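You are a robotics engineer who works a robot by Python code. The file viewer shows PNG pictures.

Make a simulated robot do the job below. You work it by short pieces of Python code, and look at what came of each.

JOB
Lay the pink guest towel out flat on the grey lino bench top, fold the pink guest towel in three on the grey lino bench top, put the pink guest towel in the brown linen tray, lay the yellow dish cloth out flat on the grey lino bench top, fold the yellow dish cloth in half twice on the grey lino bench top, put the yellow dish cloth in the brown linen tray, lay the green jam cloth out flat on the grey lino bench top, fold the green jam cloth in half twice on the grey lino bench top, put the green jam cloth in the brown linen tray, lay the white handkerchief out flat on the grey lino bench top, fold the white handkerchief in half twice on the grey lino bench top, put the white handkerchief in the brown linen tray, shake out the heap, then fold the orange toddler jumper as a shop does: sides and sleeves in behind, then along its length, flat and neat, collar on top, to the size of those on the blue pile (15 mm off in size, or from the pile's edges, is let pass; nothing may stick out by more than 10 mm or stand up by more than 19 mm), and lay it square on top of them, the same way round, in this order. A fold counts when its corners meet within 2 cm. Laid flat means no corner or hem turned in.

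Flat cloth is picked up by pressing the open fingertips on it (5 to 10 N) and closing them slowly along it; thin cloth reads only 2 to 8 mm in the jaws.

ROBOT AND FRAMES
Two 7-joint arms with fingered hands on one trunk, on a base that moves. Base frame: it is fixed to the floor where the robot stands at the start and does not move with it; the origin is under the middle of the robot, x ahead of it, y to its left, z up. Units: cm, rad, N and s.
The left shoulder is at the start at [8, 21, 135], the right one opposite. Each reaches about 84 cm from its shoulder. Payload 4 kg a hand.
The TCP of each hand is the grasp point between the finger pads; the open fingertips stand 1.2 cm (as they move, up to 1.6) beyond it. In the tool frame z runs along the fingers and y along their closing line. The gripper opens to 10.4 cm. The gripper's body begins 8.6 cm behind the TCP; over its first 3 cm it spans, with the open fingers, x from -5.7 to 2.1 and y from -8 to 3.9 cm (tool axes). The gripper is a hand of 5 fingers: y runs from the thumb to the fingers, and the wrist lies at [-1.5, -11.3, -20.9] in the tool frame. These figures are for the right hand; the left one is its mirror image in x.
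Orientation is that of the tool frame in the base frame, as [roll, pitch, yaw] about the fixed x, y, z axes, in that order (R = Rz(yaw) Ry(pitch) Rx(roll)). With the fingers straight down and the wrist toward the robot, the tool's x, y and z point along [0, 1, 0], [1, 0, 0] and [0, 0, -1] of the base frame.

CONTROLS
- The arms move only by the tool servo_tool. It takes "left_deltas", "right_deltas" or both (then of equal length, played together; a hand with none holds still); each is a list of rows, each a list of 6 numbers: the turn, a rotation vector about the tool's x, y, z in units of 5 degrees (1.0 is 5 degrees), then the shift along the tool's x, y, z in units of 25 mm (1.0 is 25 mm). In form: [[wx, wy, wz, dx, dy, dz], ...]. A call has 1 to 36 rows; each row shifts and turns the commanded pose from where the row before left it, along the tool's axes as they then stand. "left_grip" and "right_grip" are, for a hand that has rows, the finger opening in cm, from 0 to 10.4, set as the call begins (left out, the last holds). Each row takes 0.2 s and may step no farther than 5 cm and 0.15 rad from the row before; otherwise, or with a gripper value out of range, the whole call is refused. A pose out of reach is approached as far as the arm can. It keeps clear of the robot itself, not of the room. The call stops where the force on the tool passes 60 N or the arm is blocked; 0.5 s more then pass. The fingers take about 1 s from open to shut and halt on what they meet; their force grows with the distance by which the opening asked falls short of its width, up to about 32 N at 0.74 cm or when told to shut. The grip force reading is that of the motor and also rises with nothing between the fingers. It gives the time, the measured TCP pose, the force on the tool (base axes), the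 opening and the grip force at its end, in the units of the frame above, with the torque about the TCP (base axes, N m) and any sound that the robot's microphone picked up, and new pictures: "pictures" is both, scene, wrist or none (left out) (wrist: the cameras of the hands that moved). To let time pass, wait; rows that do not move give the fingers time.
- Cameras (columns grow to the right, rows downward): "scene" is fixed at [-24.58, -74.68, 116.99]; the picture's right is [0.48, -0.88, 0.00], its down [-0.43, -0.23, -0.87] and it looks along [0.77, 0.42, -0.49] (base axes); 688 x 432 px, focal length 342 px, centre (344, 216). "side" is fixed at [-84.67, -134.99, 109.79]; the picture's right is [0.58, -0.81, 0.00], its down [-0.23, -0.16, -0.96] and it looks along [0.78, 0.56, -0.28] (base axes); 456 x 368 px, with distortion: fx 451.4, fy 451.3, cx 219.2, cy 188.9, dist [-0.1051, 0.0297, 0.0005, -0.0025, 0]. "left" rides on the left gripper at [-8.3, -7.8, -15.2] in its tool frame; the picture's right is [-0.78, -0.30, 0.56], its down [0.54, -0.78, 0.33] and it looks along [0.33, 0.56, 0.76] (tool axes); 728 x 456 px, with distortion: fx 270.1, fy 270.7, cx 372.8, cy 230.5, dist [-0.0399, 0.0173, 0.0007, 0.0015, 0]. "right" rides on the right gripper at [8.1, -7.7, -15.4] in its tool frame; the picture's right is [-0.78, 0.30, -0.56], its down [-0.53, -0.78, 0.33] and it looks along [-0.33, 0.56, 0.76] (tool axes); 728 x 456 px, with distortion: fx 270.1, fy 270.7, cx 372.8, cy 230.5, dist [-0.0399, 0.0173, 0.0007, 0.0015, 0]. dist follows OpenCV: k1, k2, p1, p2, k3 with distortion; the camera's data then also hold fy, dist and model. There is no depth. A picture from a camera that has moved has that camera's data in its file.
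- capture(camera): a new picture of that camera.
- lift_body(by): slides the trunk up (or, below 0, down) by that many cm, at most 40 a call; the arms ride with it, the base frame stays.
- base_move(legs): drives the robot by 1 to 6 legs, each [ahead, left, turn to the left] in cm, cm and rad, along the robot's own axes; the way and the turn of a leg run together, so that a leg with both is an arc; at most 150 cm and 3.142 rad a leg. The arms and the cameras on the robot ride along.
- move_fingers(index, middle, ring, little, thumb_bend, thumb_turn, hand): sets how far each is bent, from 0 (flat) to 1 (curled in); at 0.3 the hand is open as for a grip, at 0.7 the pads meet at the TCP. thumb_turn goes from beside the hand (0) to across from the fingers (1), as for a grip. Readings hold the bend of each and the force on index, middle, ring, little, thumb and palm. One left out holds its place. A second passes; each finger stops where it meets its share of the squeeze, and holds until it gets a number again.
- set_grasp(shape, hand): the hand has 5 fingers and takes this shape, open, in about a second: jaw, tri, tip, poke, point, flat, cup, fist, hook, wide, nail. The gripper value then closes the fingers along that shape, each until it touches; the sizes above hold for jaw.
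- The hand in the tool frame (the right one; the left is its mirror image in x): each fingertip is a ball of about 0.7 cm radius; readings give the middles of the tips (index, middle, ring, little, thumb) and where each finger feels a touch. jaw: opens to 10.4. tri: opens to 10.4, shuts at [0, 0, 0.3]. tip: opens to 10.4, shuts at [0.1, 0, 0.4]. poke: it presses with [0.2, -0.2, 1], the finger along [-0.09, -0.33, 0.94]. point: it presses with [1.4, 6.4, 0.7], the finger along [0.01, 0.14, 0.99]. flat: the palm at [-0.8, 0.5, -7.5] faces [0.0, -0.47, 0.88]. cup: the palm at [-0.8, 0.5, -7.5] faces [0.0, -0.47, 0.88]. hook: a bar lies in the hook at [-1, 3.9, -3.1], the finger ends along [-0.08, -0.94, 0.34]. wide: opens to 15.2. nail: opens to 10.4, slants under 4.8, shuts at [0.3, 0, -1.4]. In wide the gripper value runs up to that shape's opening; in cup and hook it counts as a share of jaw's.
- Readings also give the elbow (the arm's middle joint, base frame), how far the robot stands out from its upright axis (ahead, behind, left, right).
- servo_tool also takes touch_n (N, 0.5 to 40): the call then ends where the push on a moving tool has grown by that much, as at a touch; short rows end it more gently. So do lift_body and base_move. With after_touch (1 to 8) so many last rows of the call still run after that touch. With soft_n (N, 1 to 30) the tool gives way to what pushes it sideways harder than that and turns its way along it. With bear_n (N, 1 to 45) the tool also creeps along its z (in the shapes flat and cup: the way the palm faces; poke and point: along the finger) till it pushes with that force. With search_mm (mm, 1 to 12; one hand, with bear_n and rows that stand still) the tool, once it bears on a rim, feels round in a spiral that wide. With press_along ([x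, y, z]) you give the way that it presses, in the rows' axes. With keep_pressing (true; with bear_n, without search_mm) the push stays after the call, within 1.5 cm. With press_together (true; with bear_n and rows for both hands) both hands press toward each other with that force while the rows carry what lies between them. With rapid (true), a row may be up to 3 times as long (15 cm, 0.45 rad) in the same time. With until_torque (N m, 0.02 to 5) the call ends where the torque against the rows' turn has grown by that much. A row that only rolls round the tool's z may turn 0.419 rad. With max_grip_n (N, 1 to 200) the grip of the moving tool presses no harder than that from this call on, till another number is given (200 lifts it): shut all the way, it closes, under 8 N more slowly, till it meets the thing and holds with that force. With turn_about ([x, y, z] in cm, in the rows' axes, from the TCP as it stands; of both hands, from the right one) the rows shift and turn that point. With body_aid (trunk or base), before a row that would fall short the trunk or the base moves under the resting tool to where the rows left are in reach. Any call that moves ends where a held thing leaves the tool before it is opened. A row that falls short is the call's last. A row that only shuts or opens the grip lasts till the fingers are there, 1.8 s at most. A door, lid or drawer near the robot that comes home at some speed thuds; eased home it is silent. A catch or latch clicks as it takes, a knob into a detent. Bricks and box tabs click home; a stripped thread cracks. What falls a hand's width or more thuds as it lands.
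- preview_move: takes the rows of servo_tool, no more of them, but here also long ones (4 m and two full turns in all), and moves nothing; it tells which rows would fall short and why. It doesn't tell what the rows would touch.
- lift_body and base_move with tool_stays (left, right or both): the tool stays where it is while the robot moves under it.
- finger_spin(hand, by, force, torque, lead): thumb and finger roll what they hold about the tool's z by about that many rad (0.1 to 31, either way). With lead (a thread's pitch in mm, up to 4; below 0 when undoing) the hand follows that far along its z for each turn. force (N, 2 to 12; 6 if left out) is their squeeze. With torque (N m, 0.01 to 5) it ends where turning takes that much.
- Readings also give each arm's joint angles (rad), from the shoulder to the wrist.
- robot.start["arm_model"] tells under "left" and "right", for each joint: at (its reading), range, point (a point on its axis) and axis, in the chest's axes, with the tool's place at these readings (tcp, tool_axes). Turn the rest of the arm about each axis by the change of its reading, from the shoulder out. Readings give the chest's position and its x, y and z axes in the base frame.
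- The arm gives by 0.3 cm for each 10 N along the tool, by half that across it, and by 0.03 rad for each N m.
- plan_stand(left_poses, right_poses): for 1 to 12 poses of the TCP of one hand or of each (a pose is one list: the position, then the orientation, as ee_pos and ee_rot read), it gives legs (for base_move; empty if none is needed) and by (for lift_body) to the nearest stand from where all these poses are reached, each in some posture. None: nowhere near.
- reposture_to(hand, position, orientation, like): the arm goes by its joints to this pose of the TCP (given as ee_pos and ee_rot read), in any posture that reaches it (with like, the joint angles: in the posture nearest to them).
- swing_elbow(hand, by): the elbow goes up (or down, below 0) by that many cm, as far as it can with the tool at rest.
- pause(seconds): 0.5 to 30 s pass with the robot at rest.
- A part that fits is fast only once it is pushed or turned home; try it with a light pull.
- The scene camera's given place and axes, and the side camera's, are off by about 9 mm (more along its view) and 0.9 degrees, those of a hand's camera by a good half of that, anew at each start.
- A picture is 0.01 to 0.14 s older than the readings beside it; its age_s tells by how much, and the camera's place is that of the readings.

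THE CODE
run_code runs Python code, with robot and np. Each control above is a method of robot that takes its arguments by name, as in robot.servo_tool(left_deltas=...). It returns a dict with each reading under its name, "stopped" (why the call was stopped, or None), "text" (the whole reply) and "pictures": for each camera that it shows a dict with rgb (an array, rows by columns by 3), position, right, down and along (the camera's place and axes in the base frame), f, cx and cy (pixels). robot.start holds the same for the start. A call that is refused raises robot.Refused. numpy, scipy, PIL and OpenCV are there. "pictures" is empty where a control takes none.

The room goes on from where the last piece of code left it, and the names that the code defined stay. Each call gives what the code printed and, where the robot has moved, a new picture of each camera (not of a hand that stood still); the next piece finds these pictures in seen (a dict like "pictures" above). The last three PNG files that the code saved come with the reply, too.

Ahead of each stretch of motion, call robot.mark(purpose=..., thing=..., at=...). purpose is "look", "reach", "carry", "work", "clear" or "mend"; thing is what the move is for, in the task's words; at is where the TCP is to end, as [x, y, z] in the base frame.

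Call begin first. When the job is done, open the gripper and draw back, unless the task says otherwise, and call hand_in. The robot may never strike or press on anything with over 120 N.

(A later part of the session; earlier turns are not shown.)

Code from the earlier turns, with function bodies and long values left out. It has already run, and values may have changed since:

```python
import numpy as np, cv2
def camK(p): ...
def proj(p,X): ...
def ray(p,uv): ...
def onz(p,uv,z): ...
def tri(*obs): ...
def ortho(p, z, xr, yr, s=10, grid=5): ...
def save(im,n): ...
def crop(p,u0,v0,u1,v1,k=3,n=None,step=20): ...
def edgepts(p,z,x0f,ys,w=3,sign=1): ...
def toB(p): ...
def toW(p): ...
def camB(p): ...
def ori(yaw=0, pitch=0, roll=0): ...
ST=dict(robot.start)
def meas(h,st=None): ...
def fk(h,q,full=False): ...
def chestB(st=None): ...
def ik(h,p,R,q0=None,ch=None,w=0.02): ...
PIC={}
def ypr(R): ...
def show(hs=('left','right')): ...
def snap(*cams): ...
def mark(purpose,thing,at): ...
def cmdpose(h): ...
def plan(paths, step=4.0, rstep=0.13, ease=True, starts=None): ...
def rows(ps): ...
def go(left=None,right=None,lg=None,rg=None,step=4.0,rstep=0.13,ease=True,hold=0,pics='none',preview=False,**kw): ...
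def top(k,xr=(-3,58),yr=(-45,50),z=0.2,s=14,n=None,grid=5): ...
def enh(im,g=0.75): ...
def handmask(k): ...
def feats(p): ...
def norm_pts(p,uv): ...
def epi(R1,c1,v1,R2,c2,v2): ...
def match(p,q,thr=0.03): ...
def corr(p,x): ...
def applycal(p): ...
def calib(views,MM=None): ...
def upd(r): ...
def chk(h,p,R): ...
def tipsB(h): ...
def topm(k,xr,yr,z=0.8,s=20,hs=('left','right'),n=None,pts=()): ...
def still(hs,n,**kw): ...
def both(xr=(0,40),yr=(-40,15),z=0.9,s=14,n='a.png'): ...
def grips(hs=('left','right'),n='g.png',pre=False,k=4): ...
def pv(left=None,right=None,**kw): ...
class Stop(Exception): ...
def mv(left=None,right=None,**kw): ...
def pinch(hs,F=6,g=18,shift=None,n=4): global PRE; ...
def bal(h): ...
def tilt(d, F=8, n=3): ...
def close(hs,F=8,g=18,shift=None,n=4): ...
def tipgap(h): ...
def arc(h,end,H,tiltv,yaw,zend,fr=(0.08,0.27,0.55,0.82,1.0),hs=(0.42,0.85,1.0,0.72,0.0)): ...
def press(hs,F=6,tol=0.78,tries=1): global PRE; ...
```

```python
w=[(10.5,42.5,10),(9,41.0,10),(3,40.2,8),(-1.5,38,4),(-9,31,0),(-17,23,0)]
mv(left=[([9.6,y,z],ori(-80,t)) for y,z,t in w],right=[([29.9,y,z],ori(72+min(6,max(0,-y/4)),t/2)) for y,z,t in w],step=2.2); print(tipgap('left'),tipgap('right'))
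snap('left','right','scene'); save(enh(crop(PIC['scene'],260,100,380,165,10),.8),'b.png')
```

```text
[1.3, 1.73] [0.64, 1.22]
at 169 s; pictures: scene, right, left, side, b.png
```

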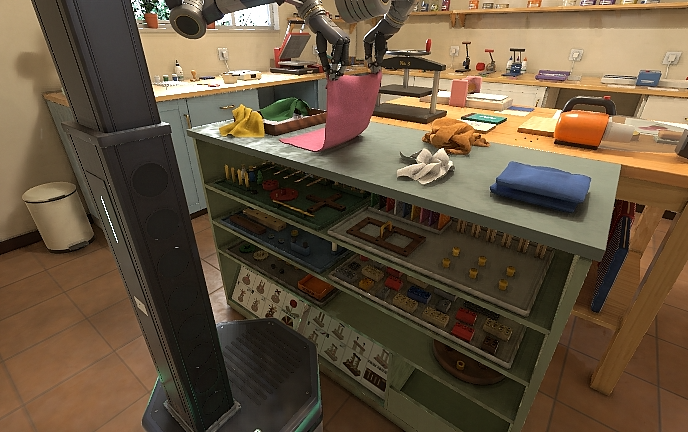

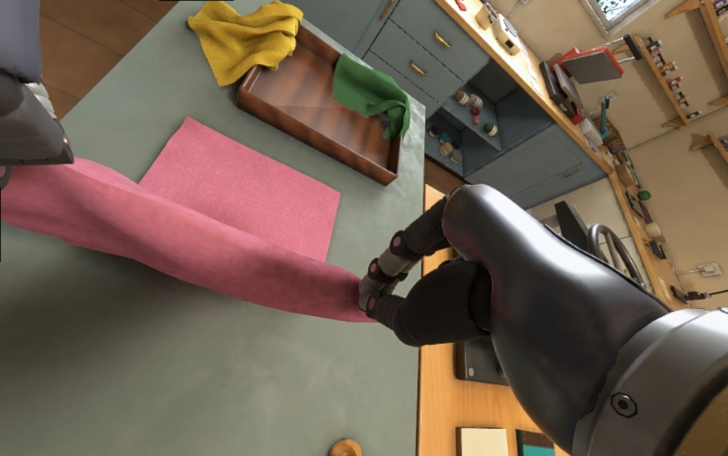

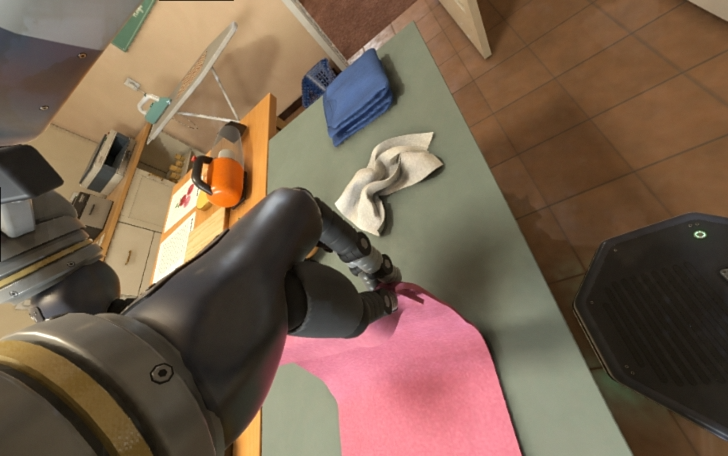

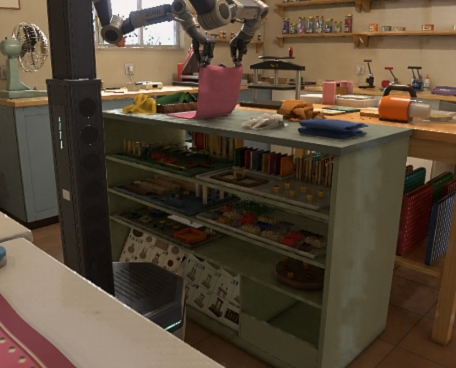

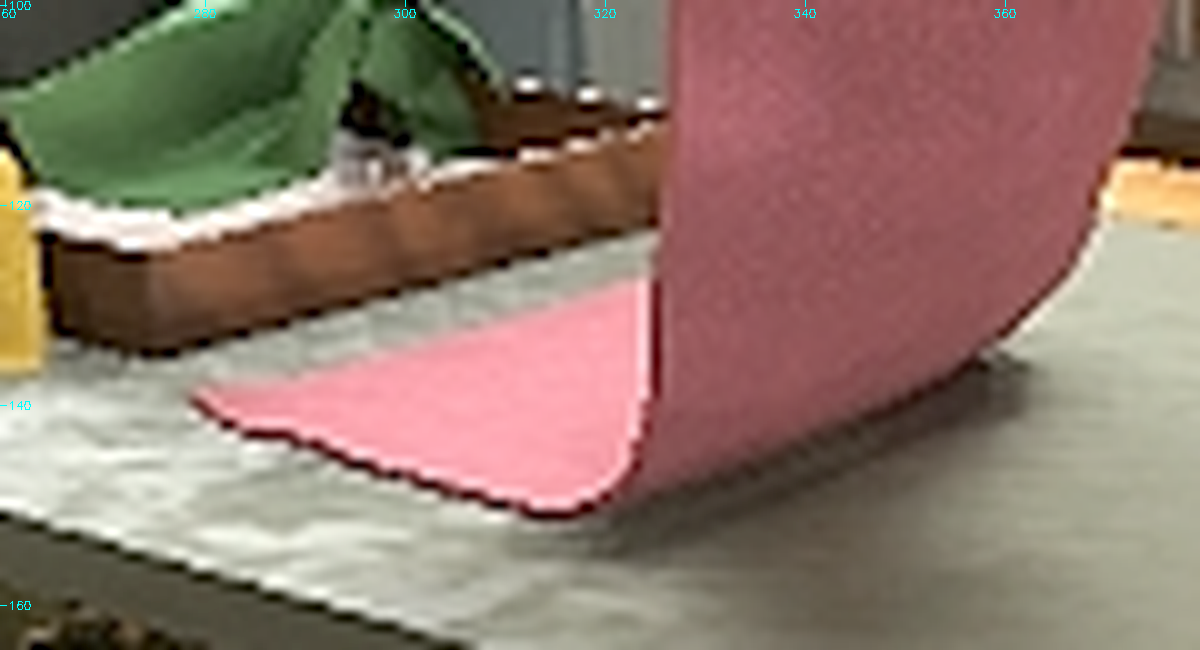

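```python
print([onz(PIC['right'],uv,0.9).round(1) for uv in [(187,117),(340,193),(141,183),(326,260)]])
upd(robot.lift_body(by=-17.3,tool_stays='both'))
mark('work','pink guest towel',[10.3,-28,11.5])
mv(left=[([10.2,-24,16],ori(-80,-2)),([10.4,-28.5,11.5],ori(-80,-5))],right=[([30.4,-24,16],ori(78,2)),([30.6,-28.5,11.5],ori(78,5))],step=2.8); show(); print(tipgap('left'),tipgap('right'))
snap('left','right','scene'); both((0,40),(-38,14),z=0.9,s=14)
```

```text
[array([9.4, 6.2, 0.9]), array([34.3,  5. ,  0.9]), array([ 9.1, -5.8,  0.9]), array([34.1, -7.9,  0.9])]
left p [ 10.4  -28.34  11.61] ypr [-80.1  -5.   -0.3] F [-0.4 -1.1 -1.4] gap 0.0 gf 12.2 ff [0.0, 0.0, 0.1, 0.1, 0.0, 0.0] elb [ 3.  9. 27.]
right p [ 30.77 -28.54  11.44] ypr [77.7  4.9 -0.5] F [0.7 0.  0.2] gap 0.03 gf 12.2 ff [0.0, 0.0, 0.0, 0.0, 0.0, 0.0] elb [ -0. -39.  24.]
[1.3, 1.73] [0.64, 1.22]
at 175 s; pictures: scene, right, left, side, a.png
```

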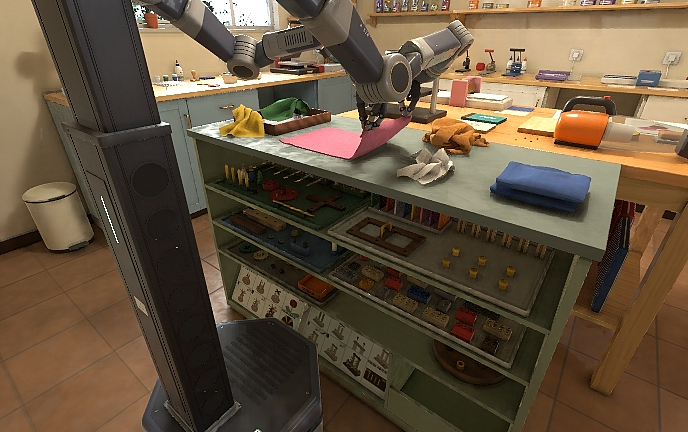

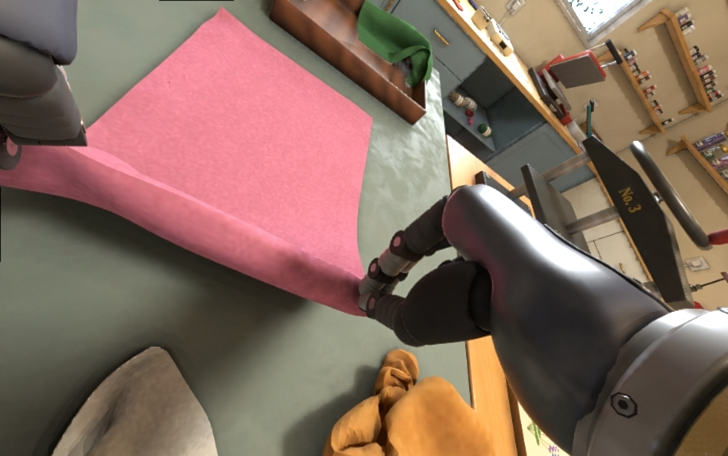

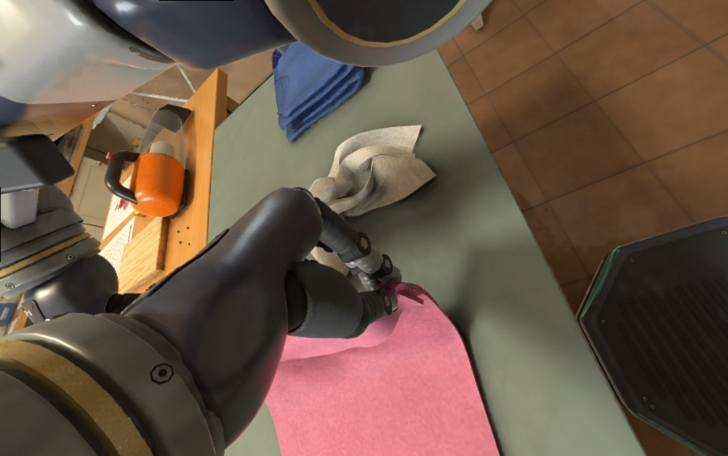

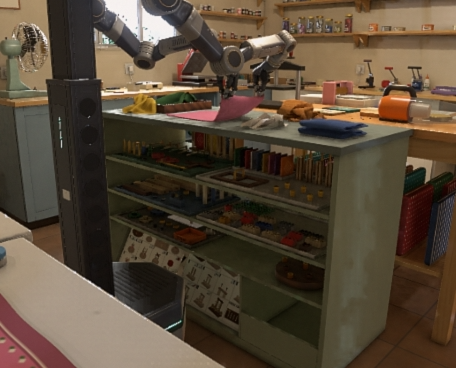

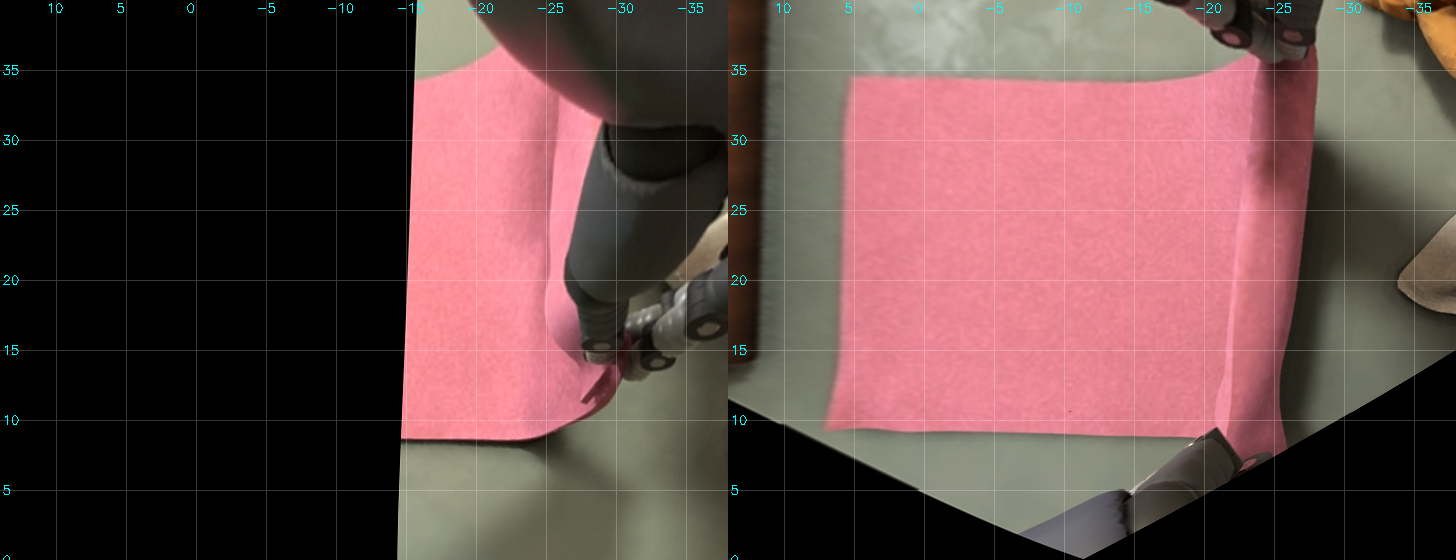

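```python
mark('work','pink guest towel',[10.9,-14.2,3.4])
mv(left=[([10.7,-22.5,11.8],ori(-82,0)),([10.9,-17,8.2],ori(-85,0)),([10.9,-14.2,3.4],ori(-86,0))],right=[([31.1,-23,11.8],ori(78,0)),([31.3,-17.6,8.2],ori(76,0)),([31.4,-14.9,3.4],ori(76,0))],step=2); show(); print(tipgap('left'),tipgap('right'))
snap('left','right','scene'); both((0,40),(-32,12),z=1.3,s=16)
```

```text
left p [ 10.77 -14.36   3.41] ypr [-85.5   0.    0.1] F [-0.4 -0.3  1.7] gap 0.0 gf 11.6 ff [0.0, 0.0, 0.0, 0.0, 0.1, 0.1] elb [-7. 20. 20.]
right p [ 31.19 -14.84   3.49] ypr [76.2  0.4  0.2] F [-0.3 -0.3  1.7] gap 0.03 gf 11.5 ff [0.0, 0.0, 0.1, 0.0, 0.1, 0.0] elb [  0. -32.  23.]
[1.3, 1.73] [0.64, 1.22]
at 177 s; pictures: scene, right, left, side, a.png
```

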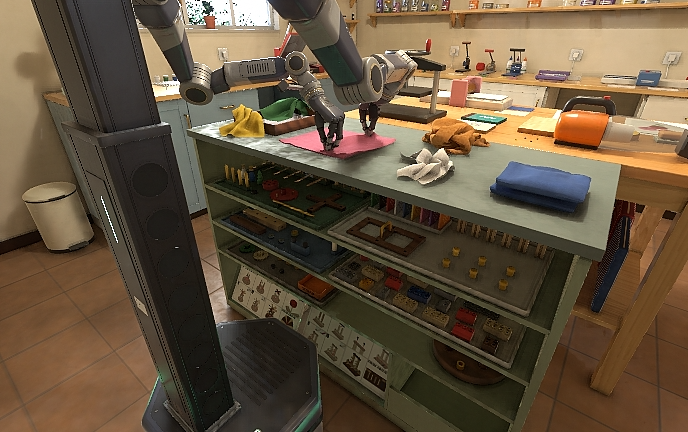

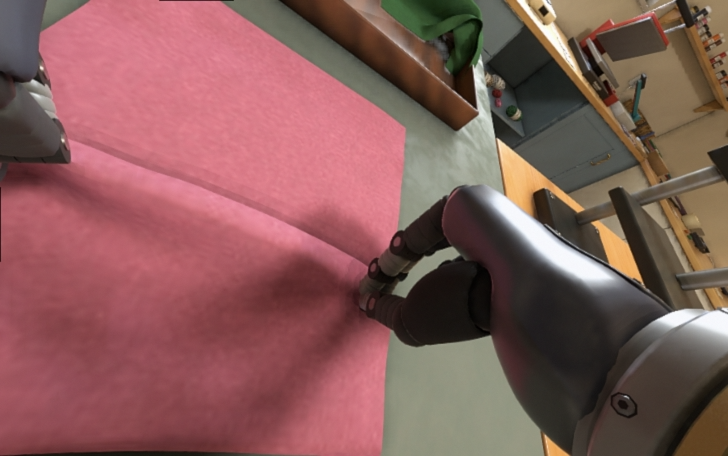

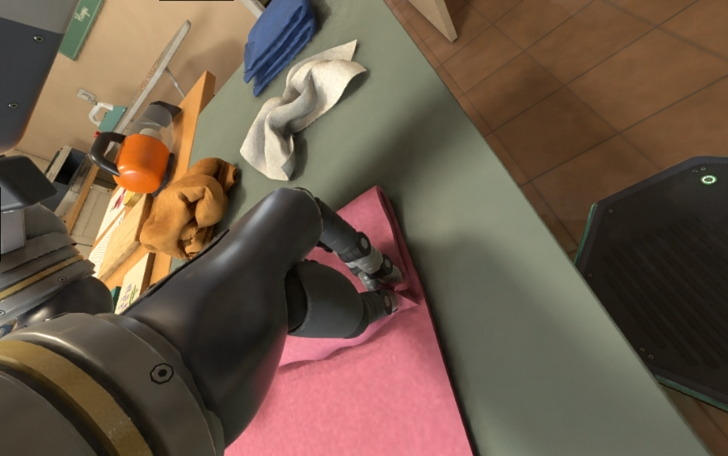

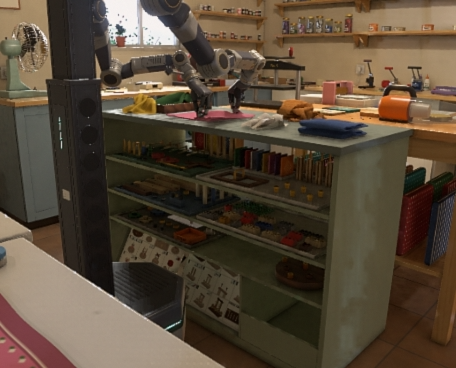

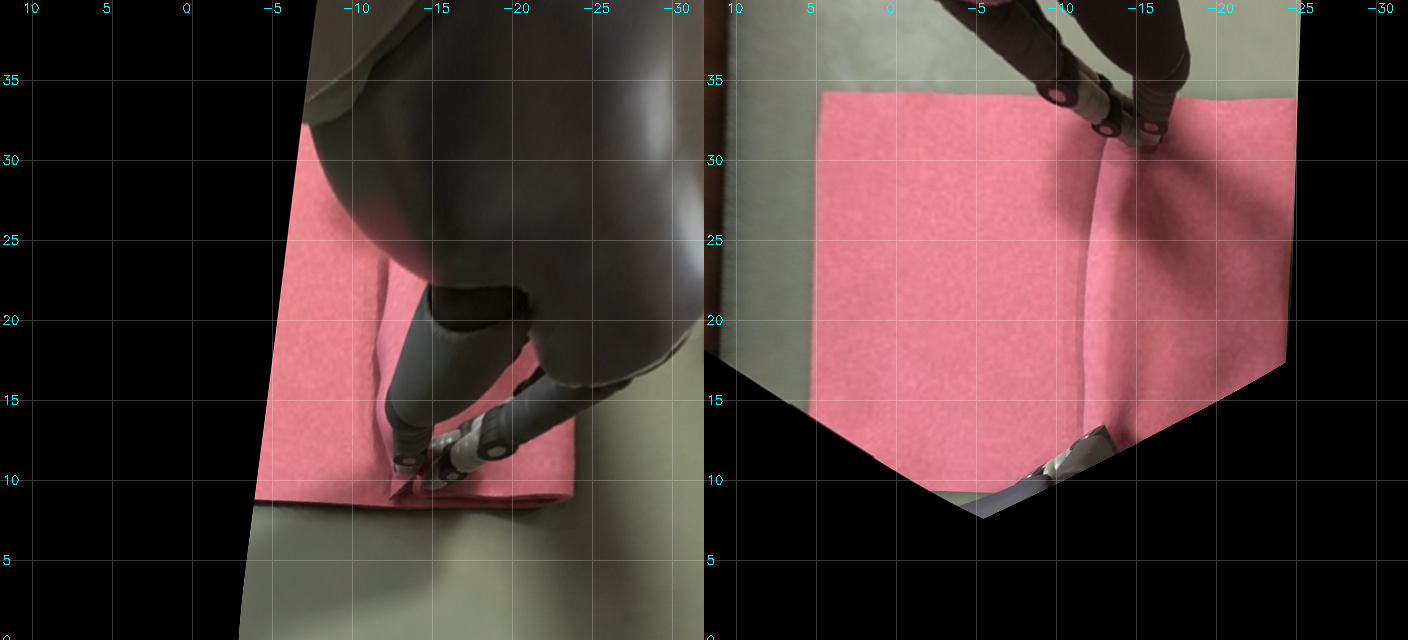

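```python
mark('clear','pink guest towel',[10.8,-12.5,6])
mv(left=[([10.8,-12.6,3.2],None)],right=[([31.3,-13.1,3.2],None)],lg=4.6,rg=4.6,step=0.7,hold=1)
mv(left=[([10.8,-12.3,5.8],None)],right=[([31.3,-12.8,5.8],None)],step=1.5); show()
snap('left','right','scene'); both((0,40),(-32,12),z=1.3,s=16)
```

```text
stopped: stopped in row 3 (right hand): the held thing left the tool; the commanded pose is now the measured one
left p [ 10.81 -12.47   4.85] ypr [-85.5   0.   -0.1] F [-0.7 -0.8  0.4] gap 4.62 gf 0.0 ff [0.1, 0.0, 0.0, 0.0, 0.0, 0.0] elb [-7. 22. 20.]
right p [ 31.31 -13.04   4.96] ypr [76.2  0.4  0.2] F [-0.7  0.8 -0.8] gap 4.3 gf 0.0 ff [0.0, 0.1, 0.1, 0.1, 0.0, 0.0] elb [  0. -31.  24.]
STOPPED stopped in row 3 (right hand): the held thing left the tool; the commanded pose is now the measured one
at 180 s; pictures: scene, right, left, side, a.png
```

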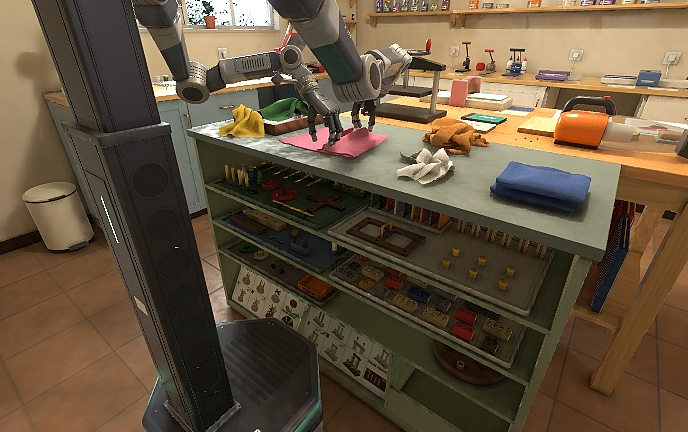

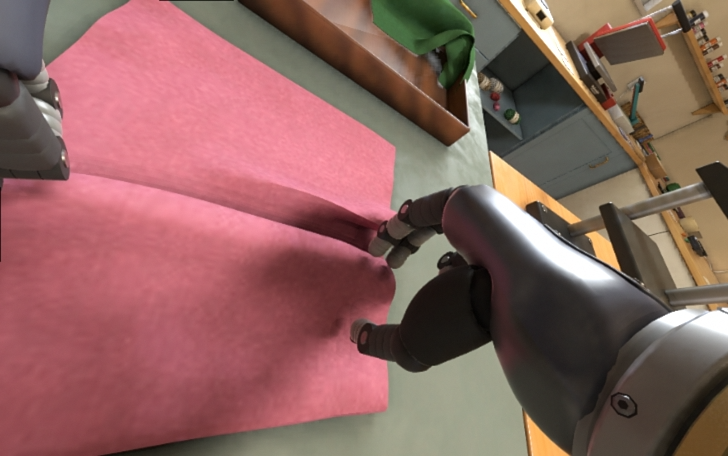

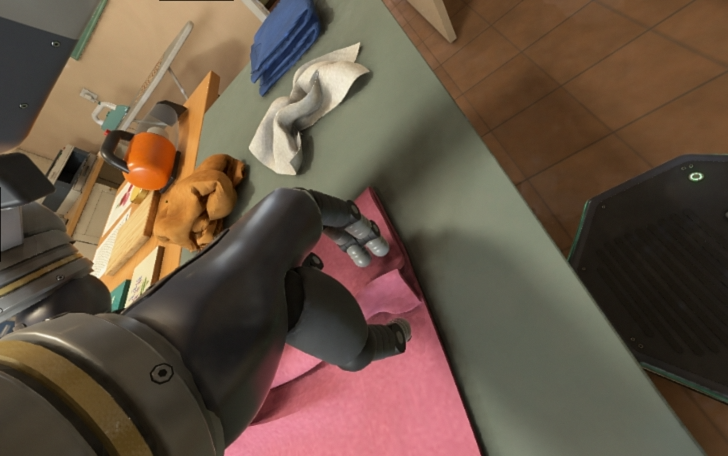

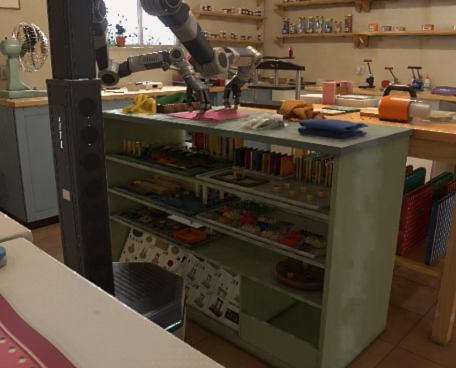

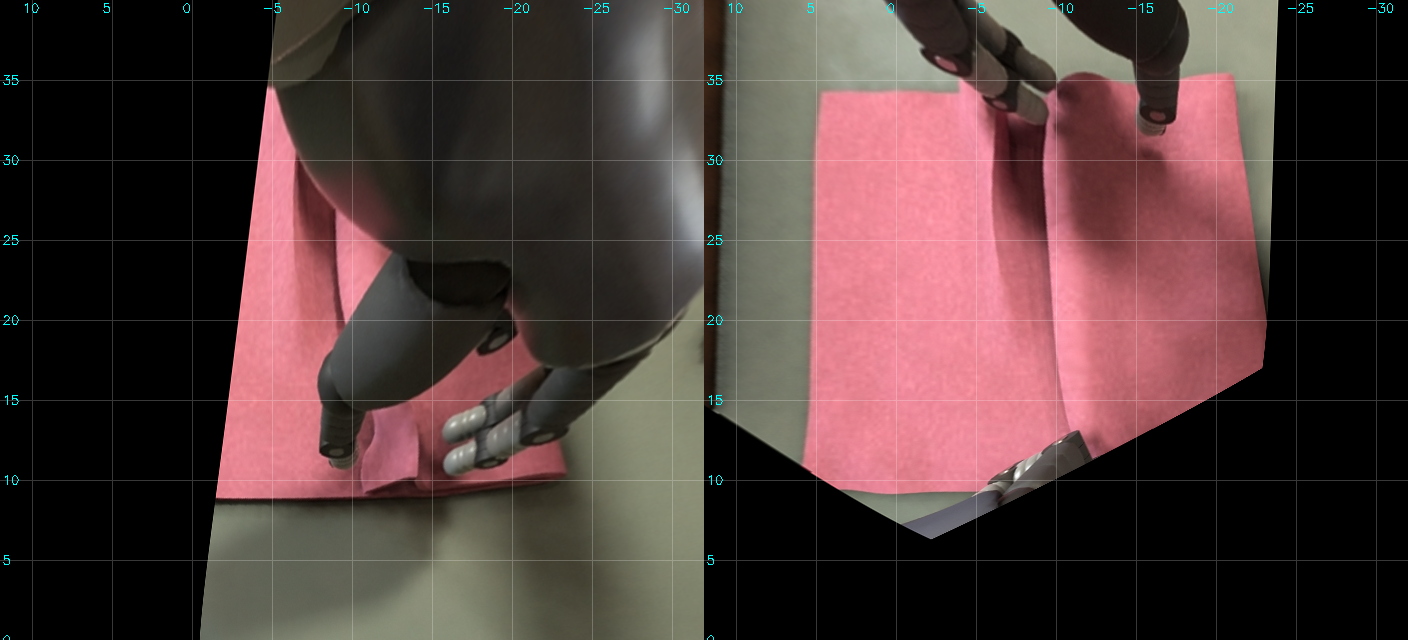

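```python
mark('reach','pink guest towel',[11.5,2,10])
mv(left=[([10.8,-11.5,8],ori(-84)),([11,0,12],ori(-75))],right=[([31.2,-12.3,8],ori(74)),([30,-3,12],ori(62))],step=2.5); show()
snap('left','right','scene'); both((0,40),(-32,12),z=1.3,s=16); save(enh(crop(PIC['scene'],275,110,405,170,10),.8),'b.png')
```

```text
left p [11.14  0.06 11.97] ypr [-75.3   0.1   0.2] F [-0.2 -0.5  0.1] gap 4.62 gf 0.3 ff [0.0, 0.1, 0.0, 0.0, 0.0, 0.0] elb [-13.  27.  20.]
right p [29.81 -2.97 12.04] ypr [62.2 -0.1  0.1] F [-0.   0.7  0.2] gap 4.35 gf 0.1 ff [0.1, 0.0, 0.0, 0.0, 0.0, 0.0] elb [  0. -27.  24.]
at 183 s; pictures: scene, right, left, side, a.png, b.png
```

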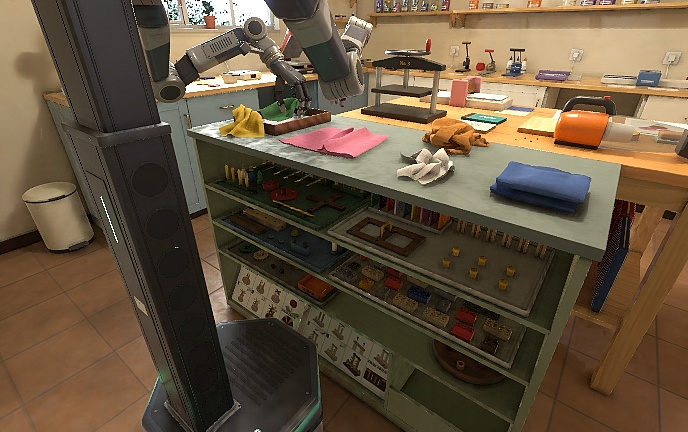

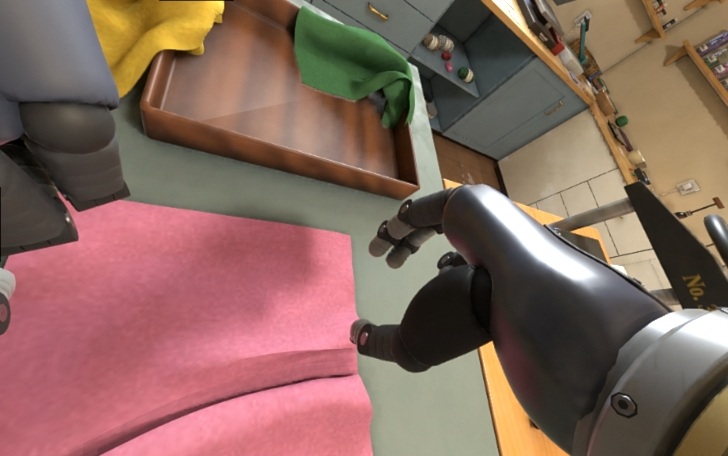

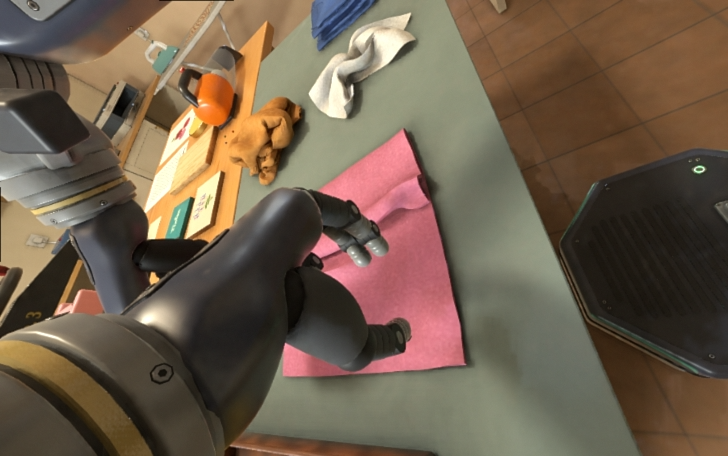

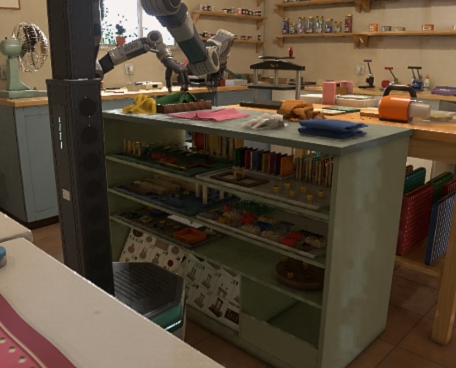

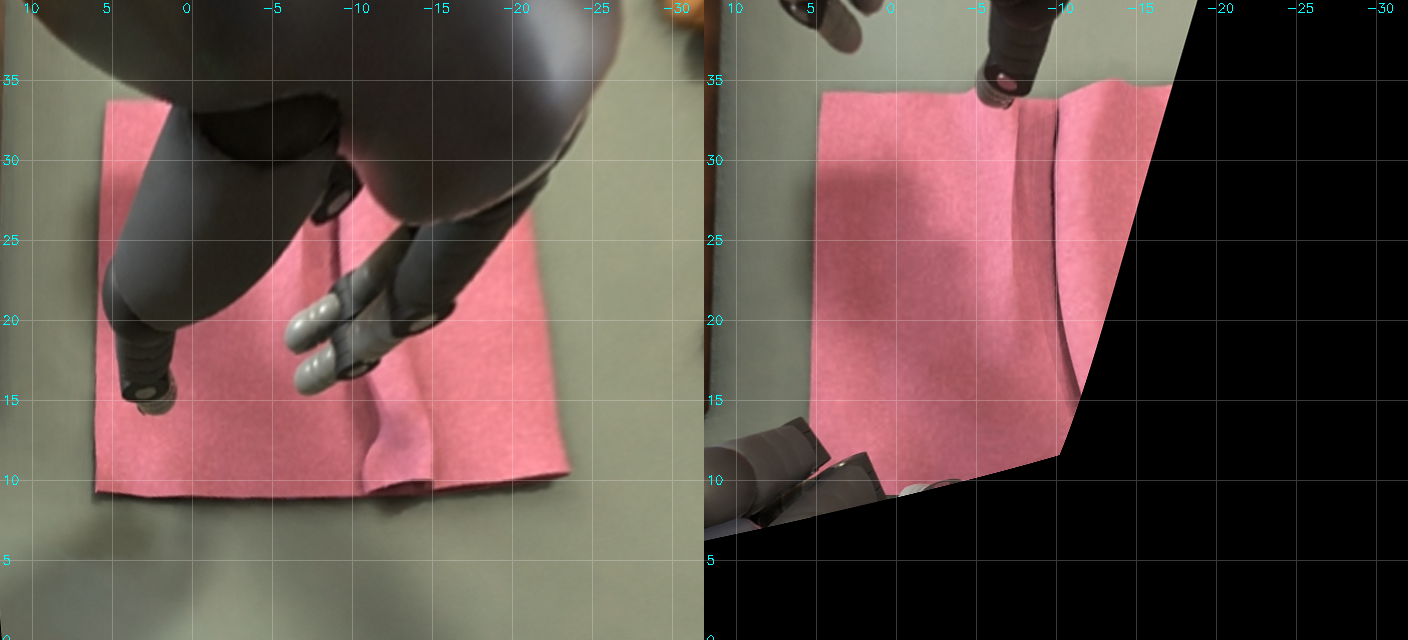

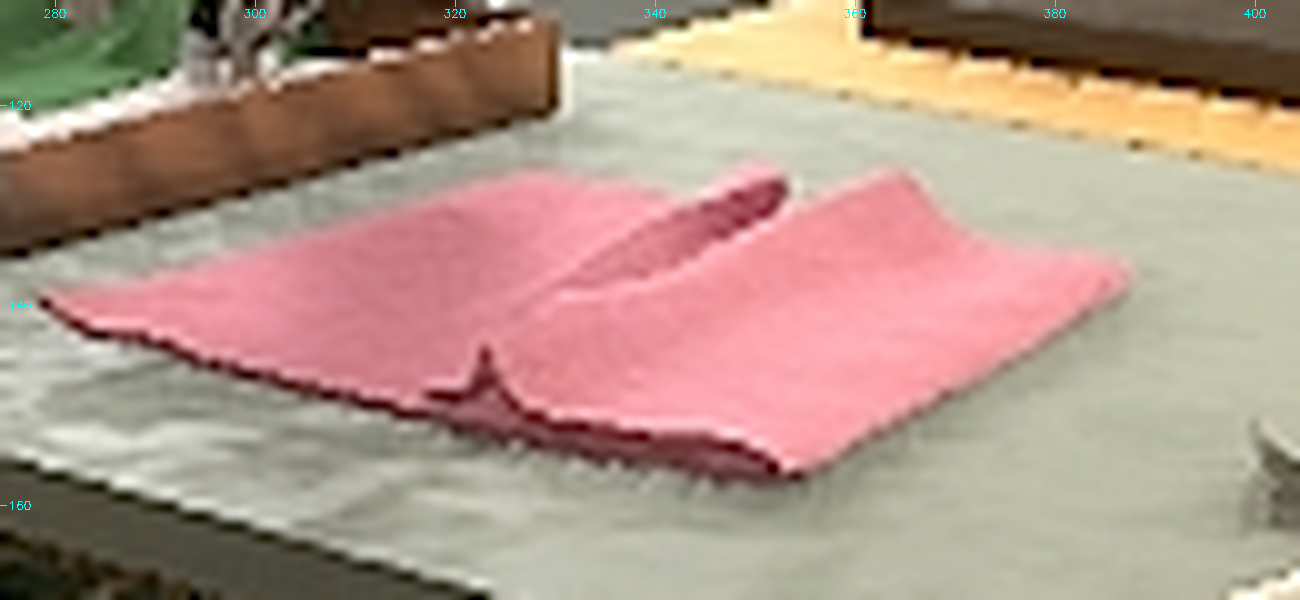

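```python
mark('mend','pink guest towel',[31,-22.5,3])
mv(right=[([30.8,-15,8],ori(66)),([31,-18.3,5],ori(68)),([31,-18.3,3.2],ori(68))],left=[([11.3,-10,8.5],ori(-82)),([11.3,-18,6],ori(-82)),([11.3,-18.5,5],ori(-82))],lg=0.8,rg=0.8,step=3)
still(['right'],3,bear_n=2.5); show(['right'])
p,R=cmdpose('right'); go(right=[(p+[-0.6,-4.0,0],R)],step=1.0,bear_n=2.5); show(['right'])
mark('mend','pink guest towel',[31.5,-8,3.5])
mv(right=[([30.6,-22.3,4.6],None),([31.5,-20,3.9],None),([31.5,-17.5,3.45],None),([31.5,-9,3.45],None),([31,-6,6],None),([30.5,-2,10],ori(62))],
   left=[([11.3,-19,4.6],None),([11.3,-18.5,3.9],None),([11.3,-17,3.45],None),([11.3,-8.5,3.45],None),([11.3,-5.5,6],None),([11.3,0,10],ori(-78))],step=1.6); show()
snap('left','right','scene'); both((0,40),(-32,12),z=1.3,s=16); save(enh(crop(PIC['scene'],275,110,405,170,10),.8),'b.png')
```

```text
right p [ 31.08 -18.29   3.02] ypr [68.   0.4 -0.3] F [ 0.4 -1.1  0.7] gap 0.98 gf 0.0 ff [0.0, 0.1, 0.0, 0.1, 0.0, 0.1] elb [ -2. -33.  21.]
right p [ 30.44 -22.17   2.91] ypr [68.   0.4 -0.3] F [-0.   0.7  1.7] gap 0.71 gf 0.1 ff [0.0, 0.0, 0.0, 0.1, 0.1, 0.0] elb [ -3. -35.  21.]
left p [11.35  0.16 10.2 ] ypr [-78.2  -0.    0.2] F [ 0.7  0.4 -1.2] gap 0.75 gf 0.0 ff [0.1, 0.1, 0.0, 0.0, 0.1, 0.0] elb [-13.  27.  21.]
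right p [30.68 -2.02  9.86] ypr [62.  -0.2 -0.1] F [-0.1 -0.5  0.2] gap 0.63 gf 0.1 ff [0.0, 0.0, 0.1, 0.0, 0.0, 0.0] elb [  1. -26.  24.]
at 192 s; pictures: scene, right, left, side, a.png, b.png
```

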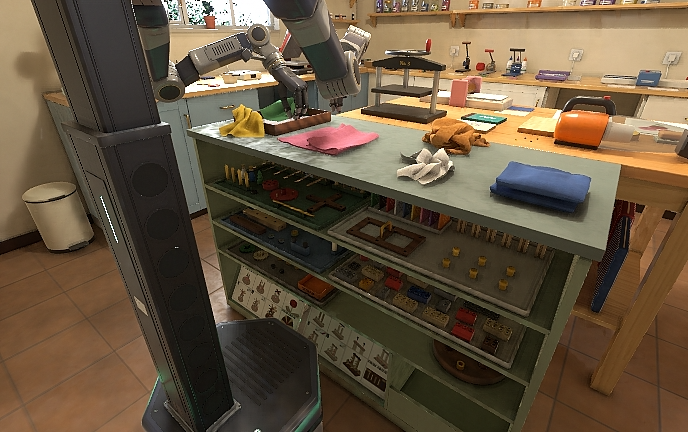

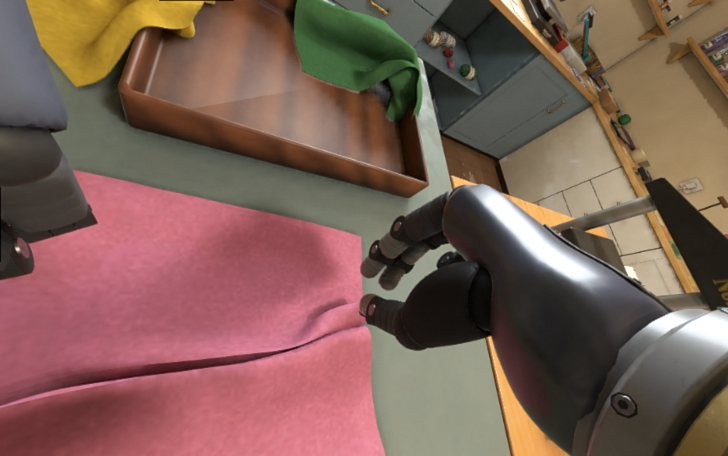

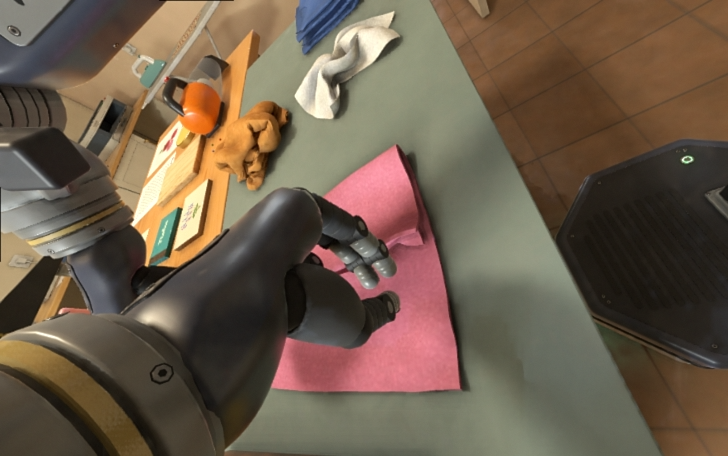

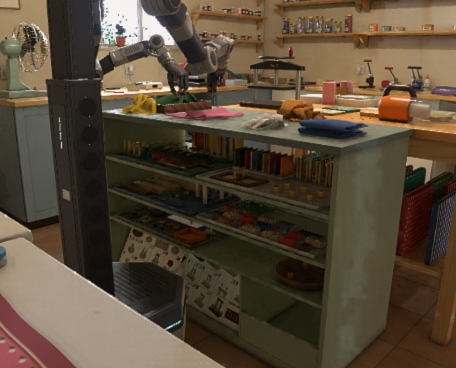

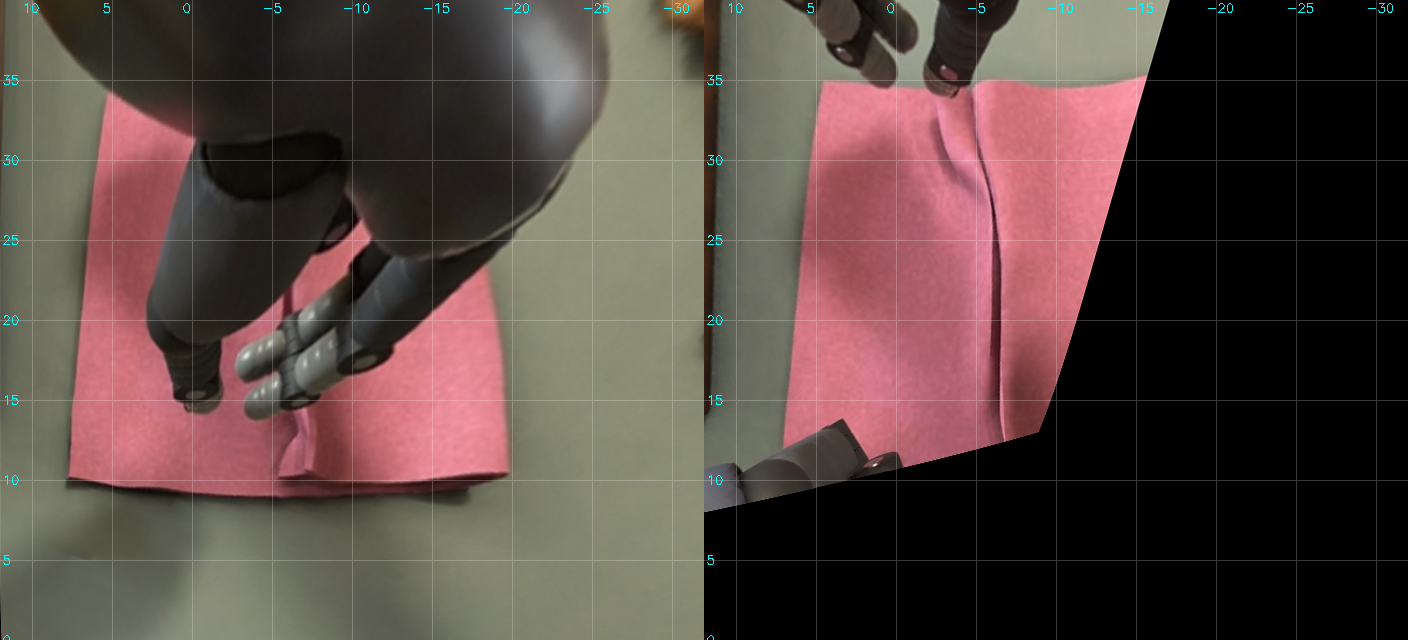

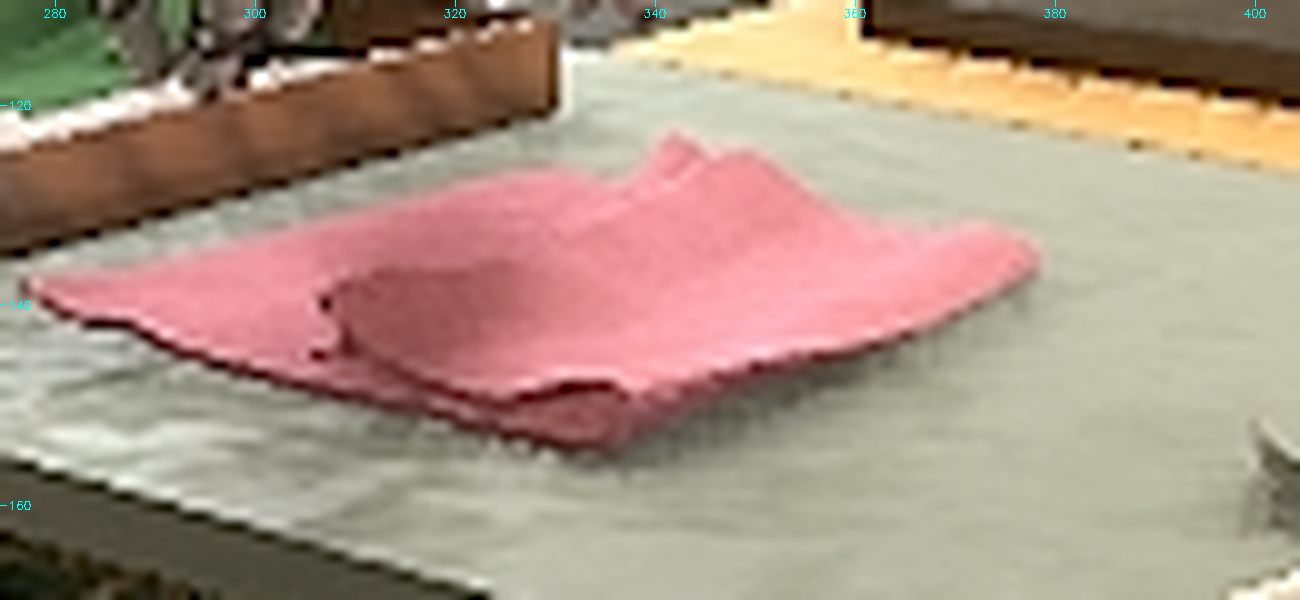

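```python
mark('mend','pink guest towel',[31,-17.5,3])
mv(right=[([30.8,-11,9],ori(55)),([31,-13,5.5],ori(50))],left=[([14,4,10],ori(-60)),([18,4,9],ori(-50))],step=3)
mv(left=[([29,3,7],ori(-40)),([31,2.5,2.7],ori(-40))],right=[([31,-13,4.5],ori(50)),([31,-13,3.1],ori(50))],step=3)
still(['left','right'],4,bear_n=4); show()
p,R=cmdpose('right'); q,Q=cmdpose('left')
go(right=[(p+[-0.3,-4.6,0],R)],left=[(q+[0,0.6,0],Q)],step=0.9,bear_n=4); show()
mv(right=[(meas('right')[0]+[0,0,3],None),([27,-22,13],ori(45))],left=[(meas('left')[0]+[0,0,3],None),([14,2,12],ori(-50))],step=3)
snap('left','right','scene'); both((0,40),(-32,12),z=1.3,s=16); save(enh(crop(PIC['scene'],275,110,405,170,10),.8),'b.png')
```

```text
left p [30.92  2.45  2.43] ypr [-39.9   0.4  -0.3] F [0.6 0.1 4.1] gap 0.81 gf 0.1 ff [0.0, 0.0, 0.1, 0.0, 0.0, 0.0] elb [-5. 23. 22.]
right p [ 31.   -12.71   2.94] ypr [50.   0.   0.1] F [ 0.1 -0.7  1.7] gap 0.93 gf 0.1 ff [0.0, 0.0, 0.0, 0.0, 0.0, 0.0] elb [ -4. -31.  19.]
left p [30.96  2.99  2.46] ypr [-40.    0.5  -0.4] F [ 0.1 -1.6  4.5] gap 0.89 gf 0.1 ff [0.0, 0.1, 0.0, 0.0, 0.0, 0.0] elb [-4. 23. 22.]
right p [ 30.89 -17.43   2.72] ypr [50.2  0.3  0.2] F [-0.2  1.9  4.4] gap 0.33 gf 0.8 ff [0.1, 0.0, 0.0, 0.1, 0.0, 0.1] elb [ -5. -32.  19.]
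at 201 s; pictures: scene, right, left, side, a.png, b.png
```

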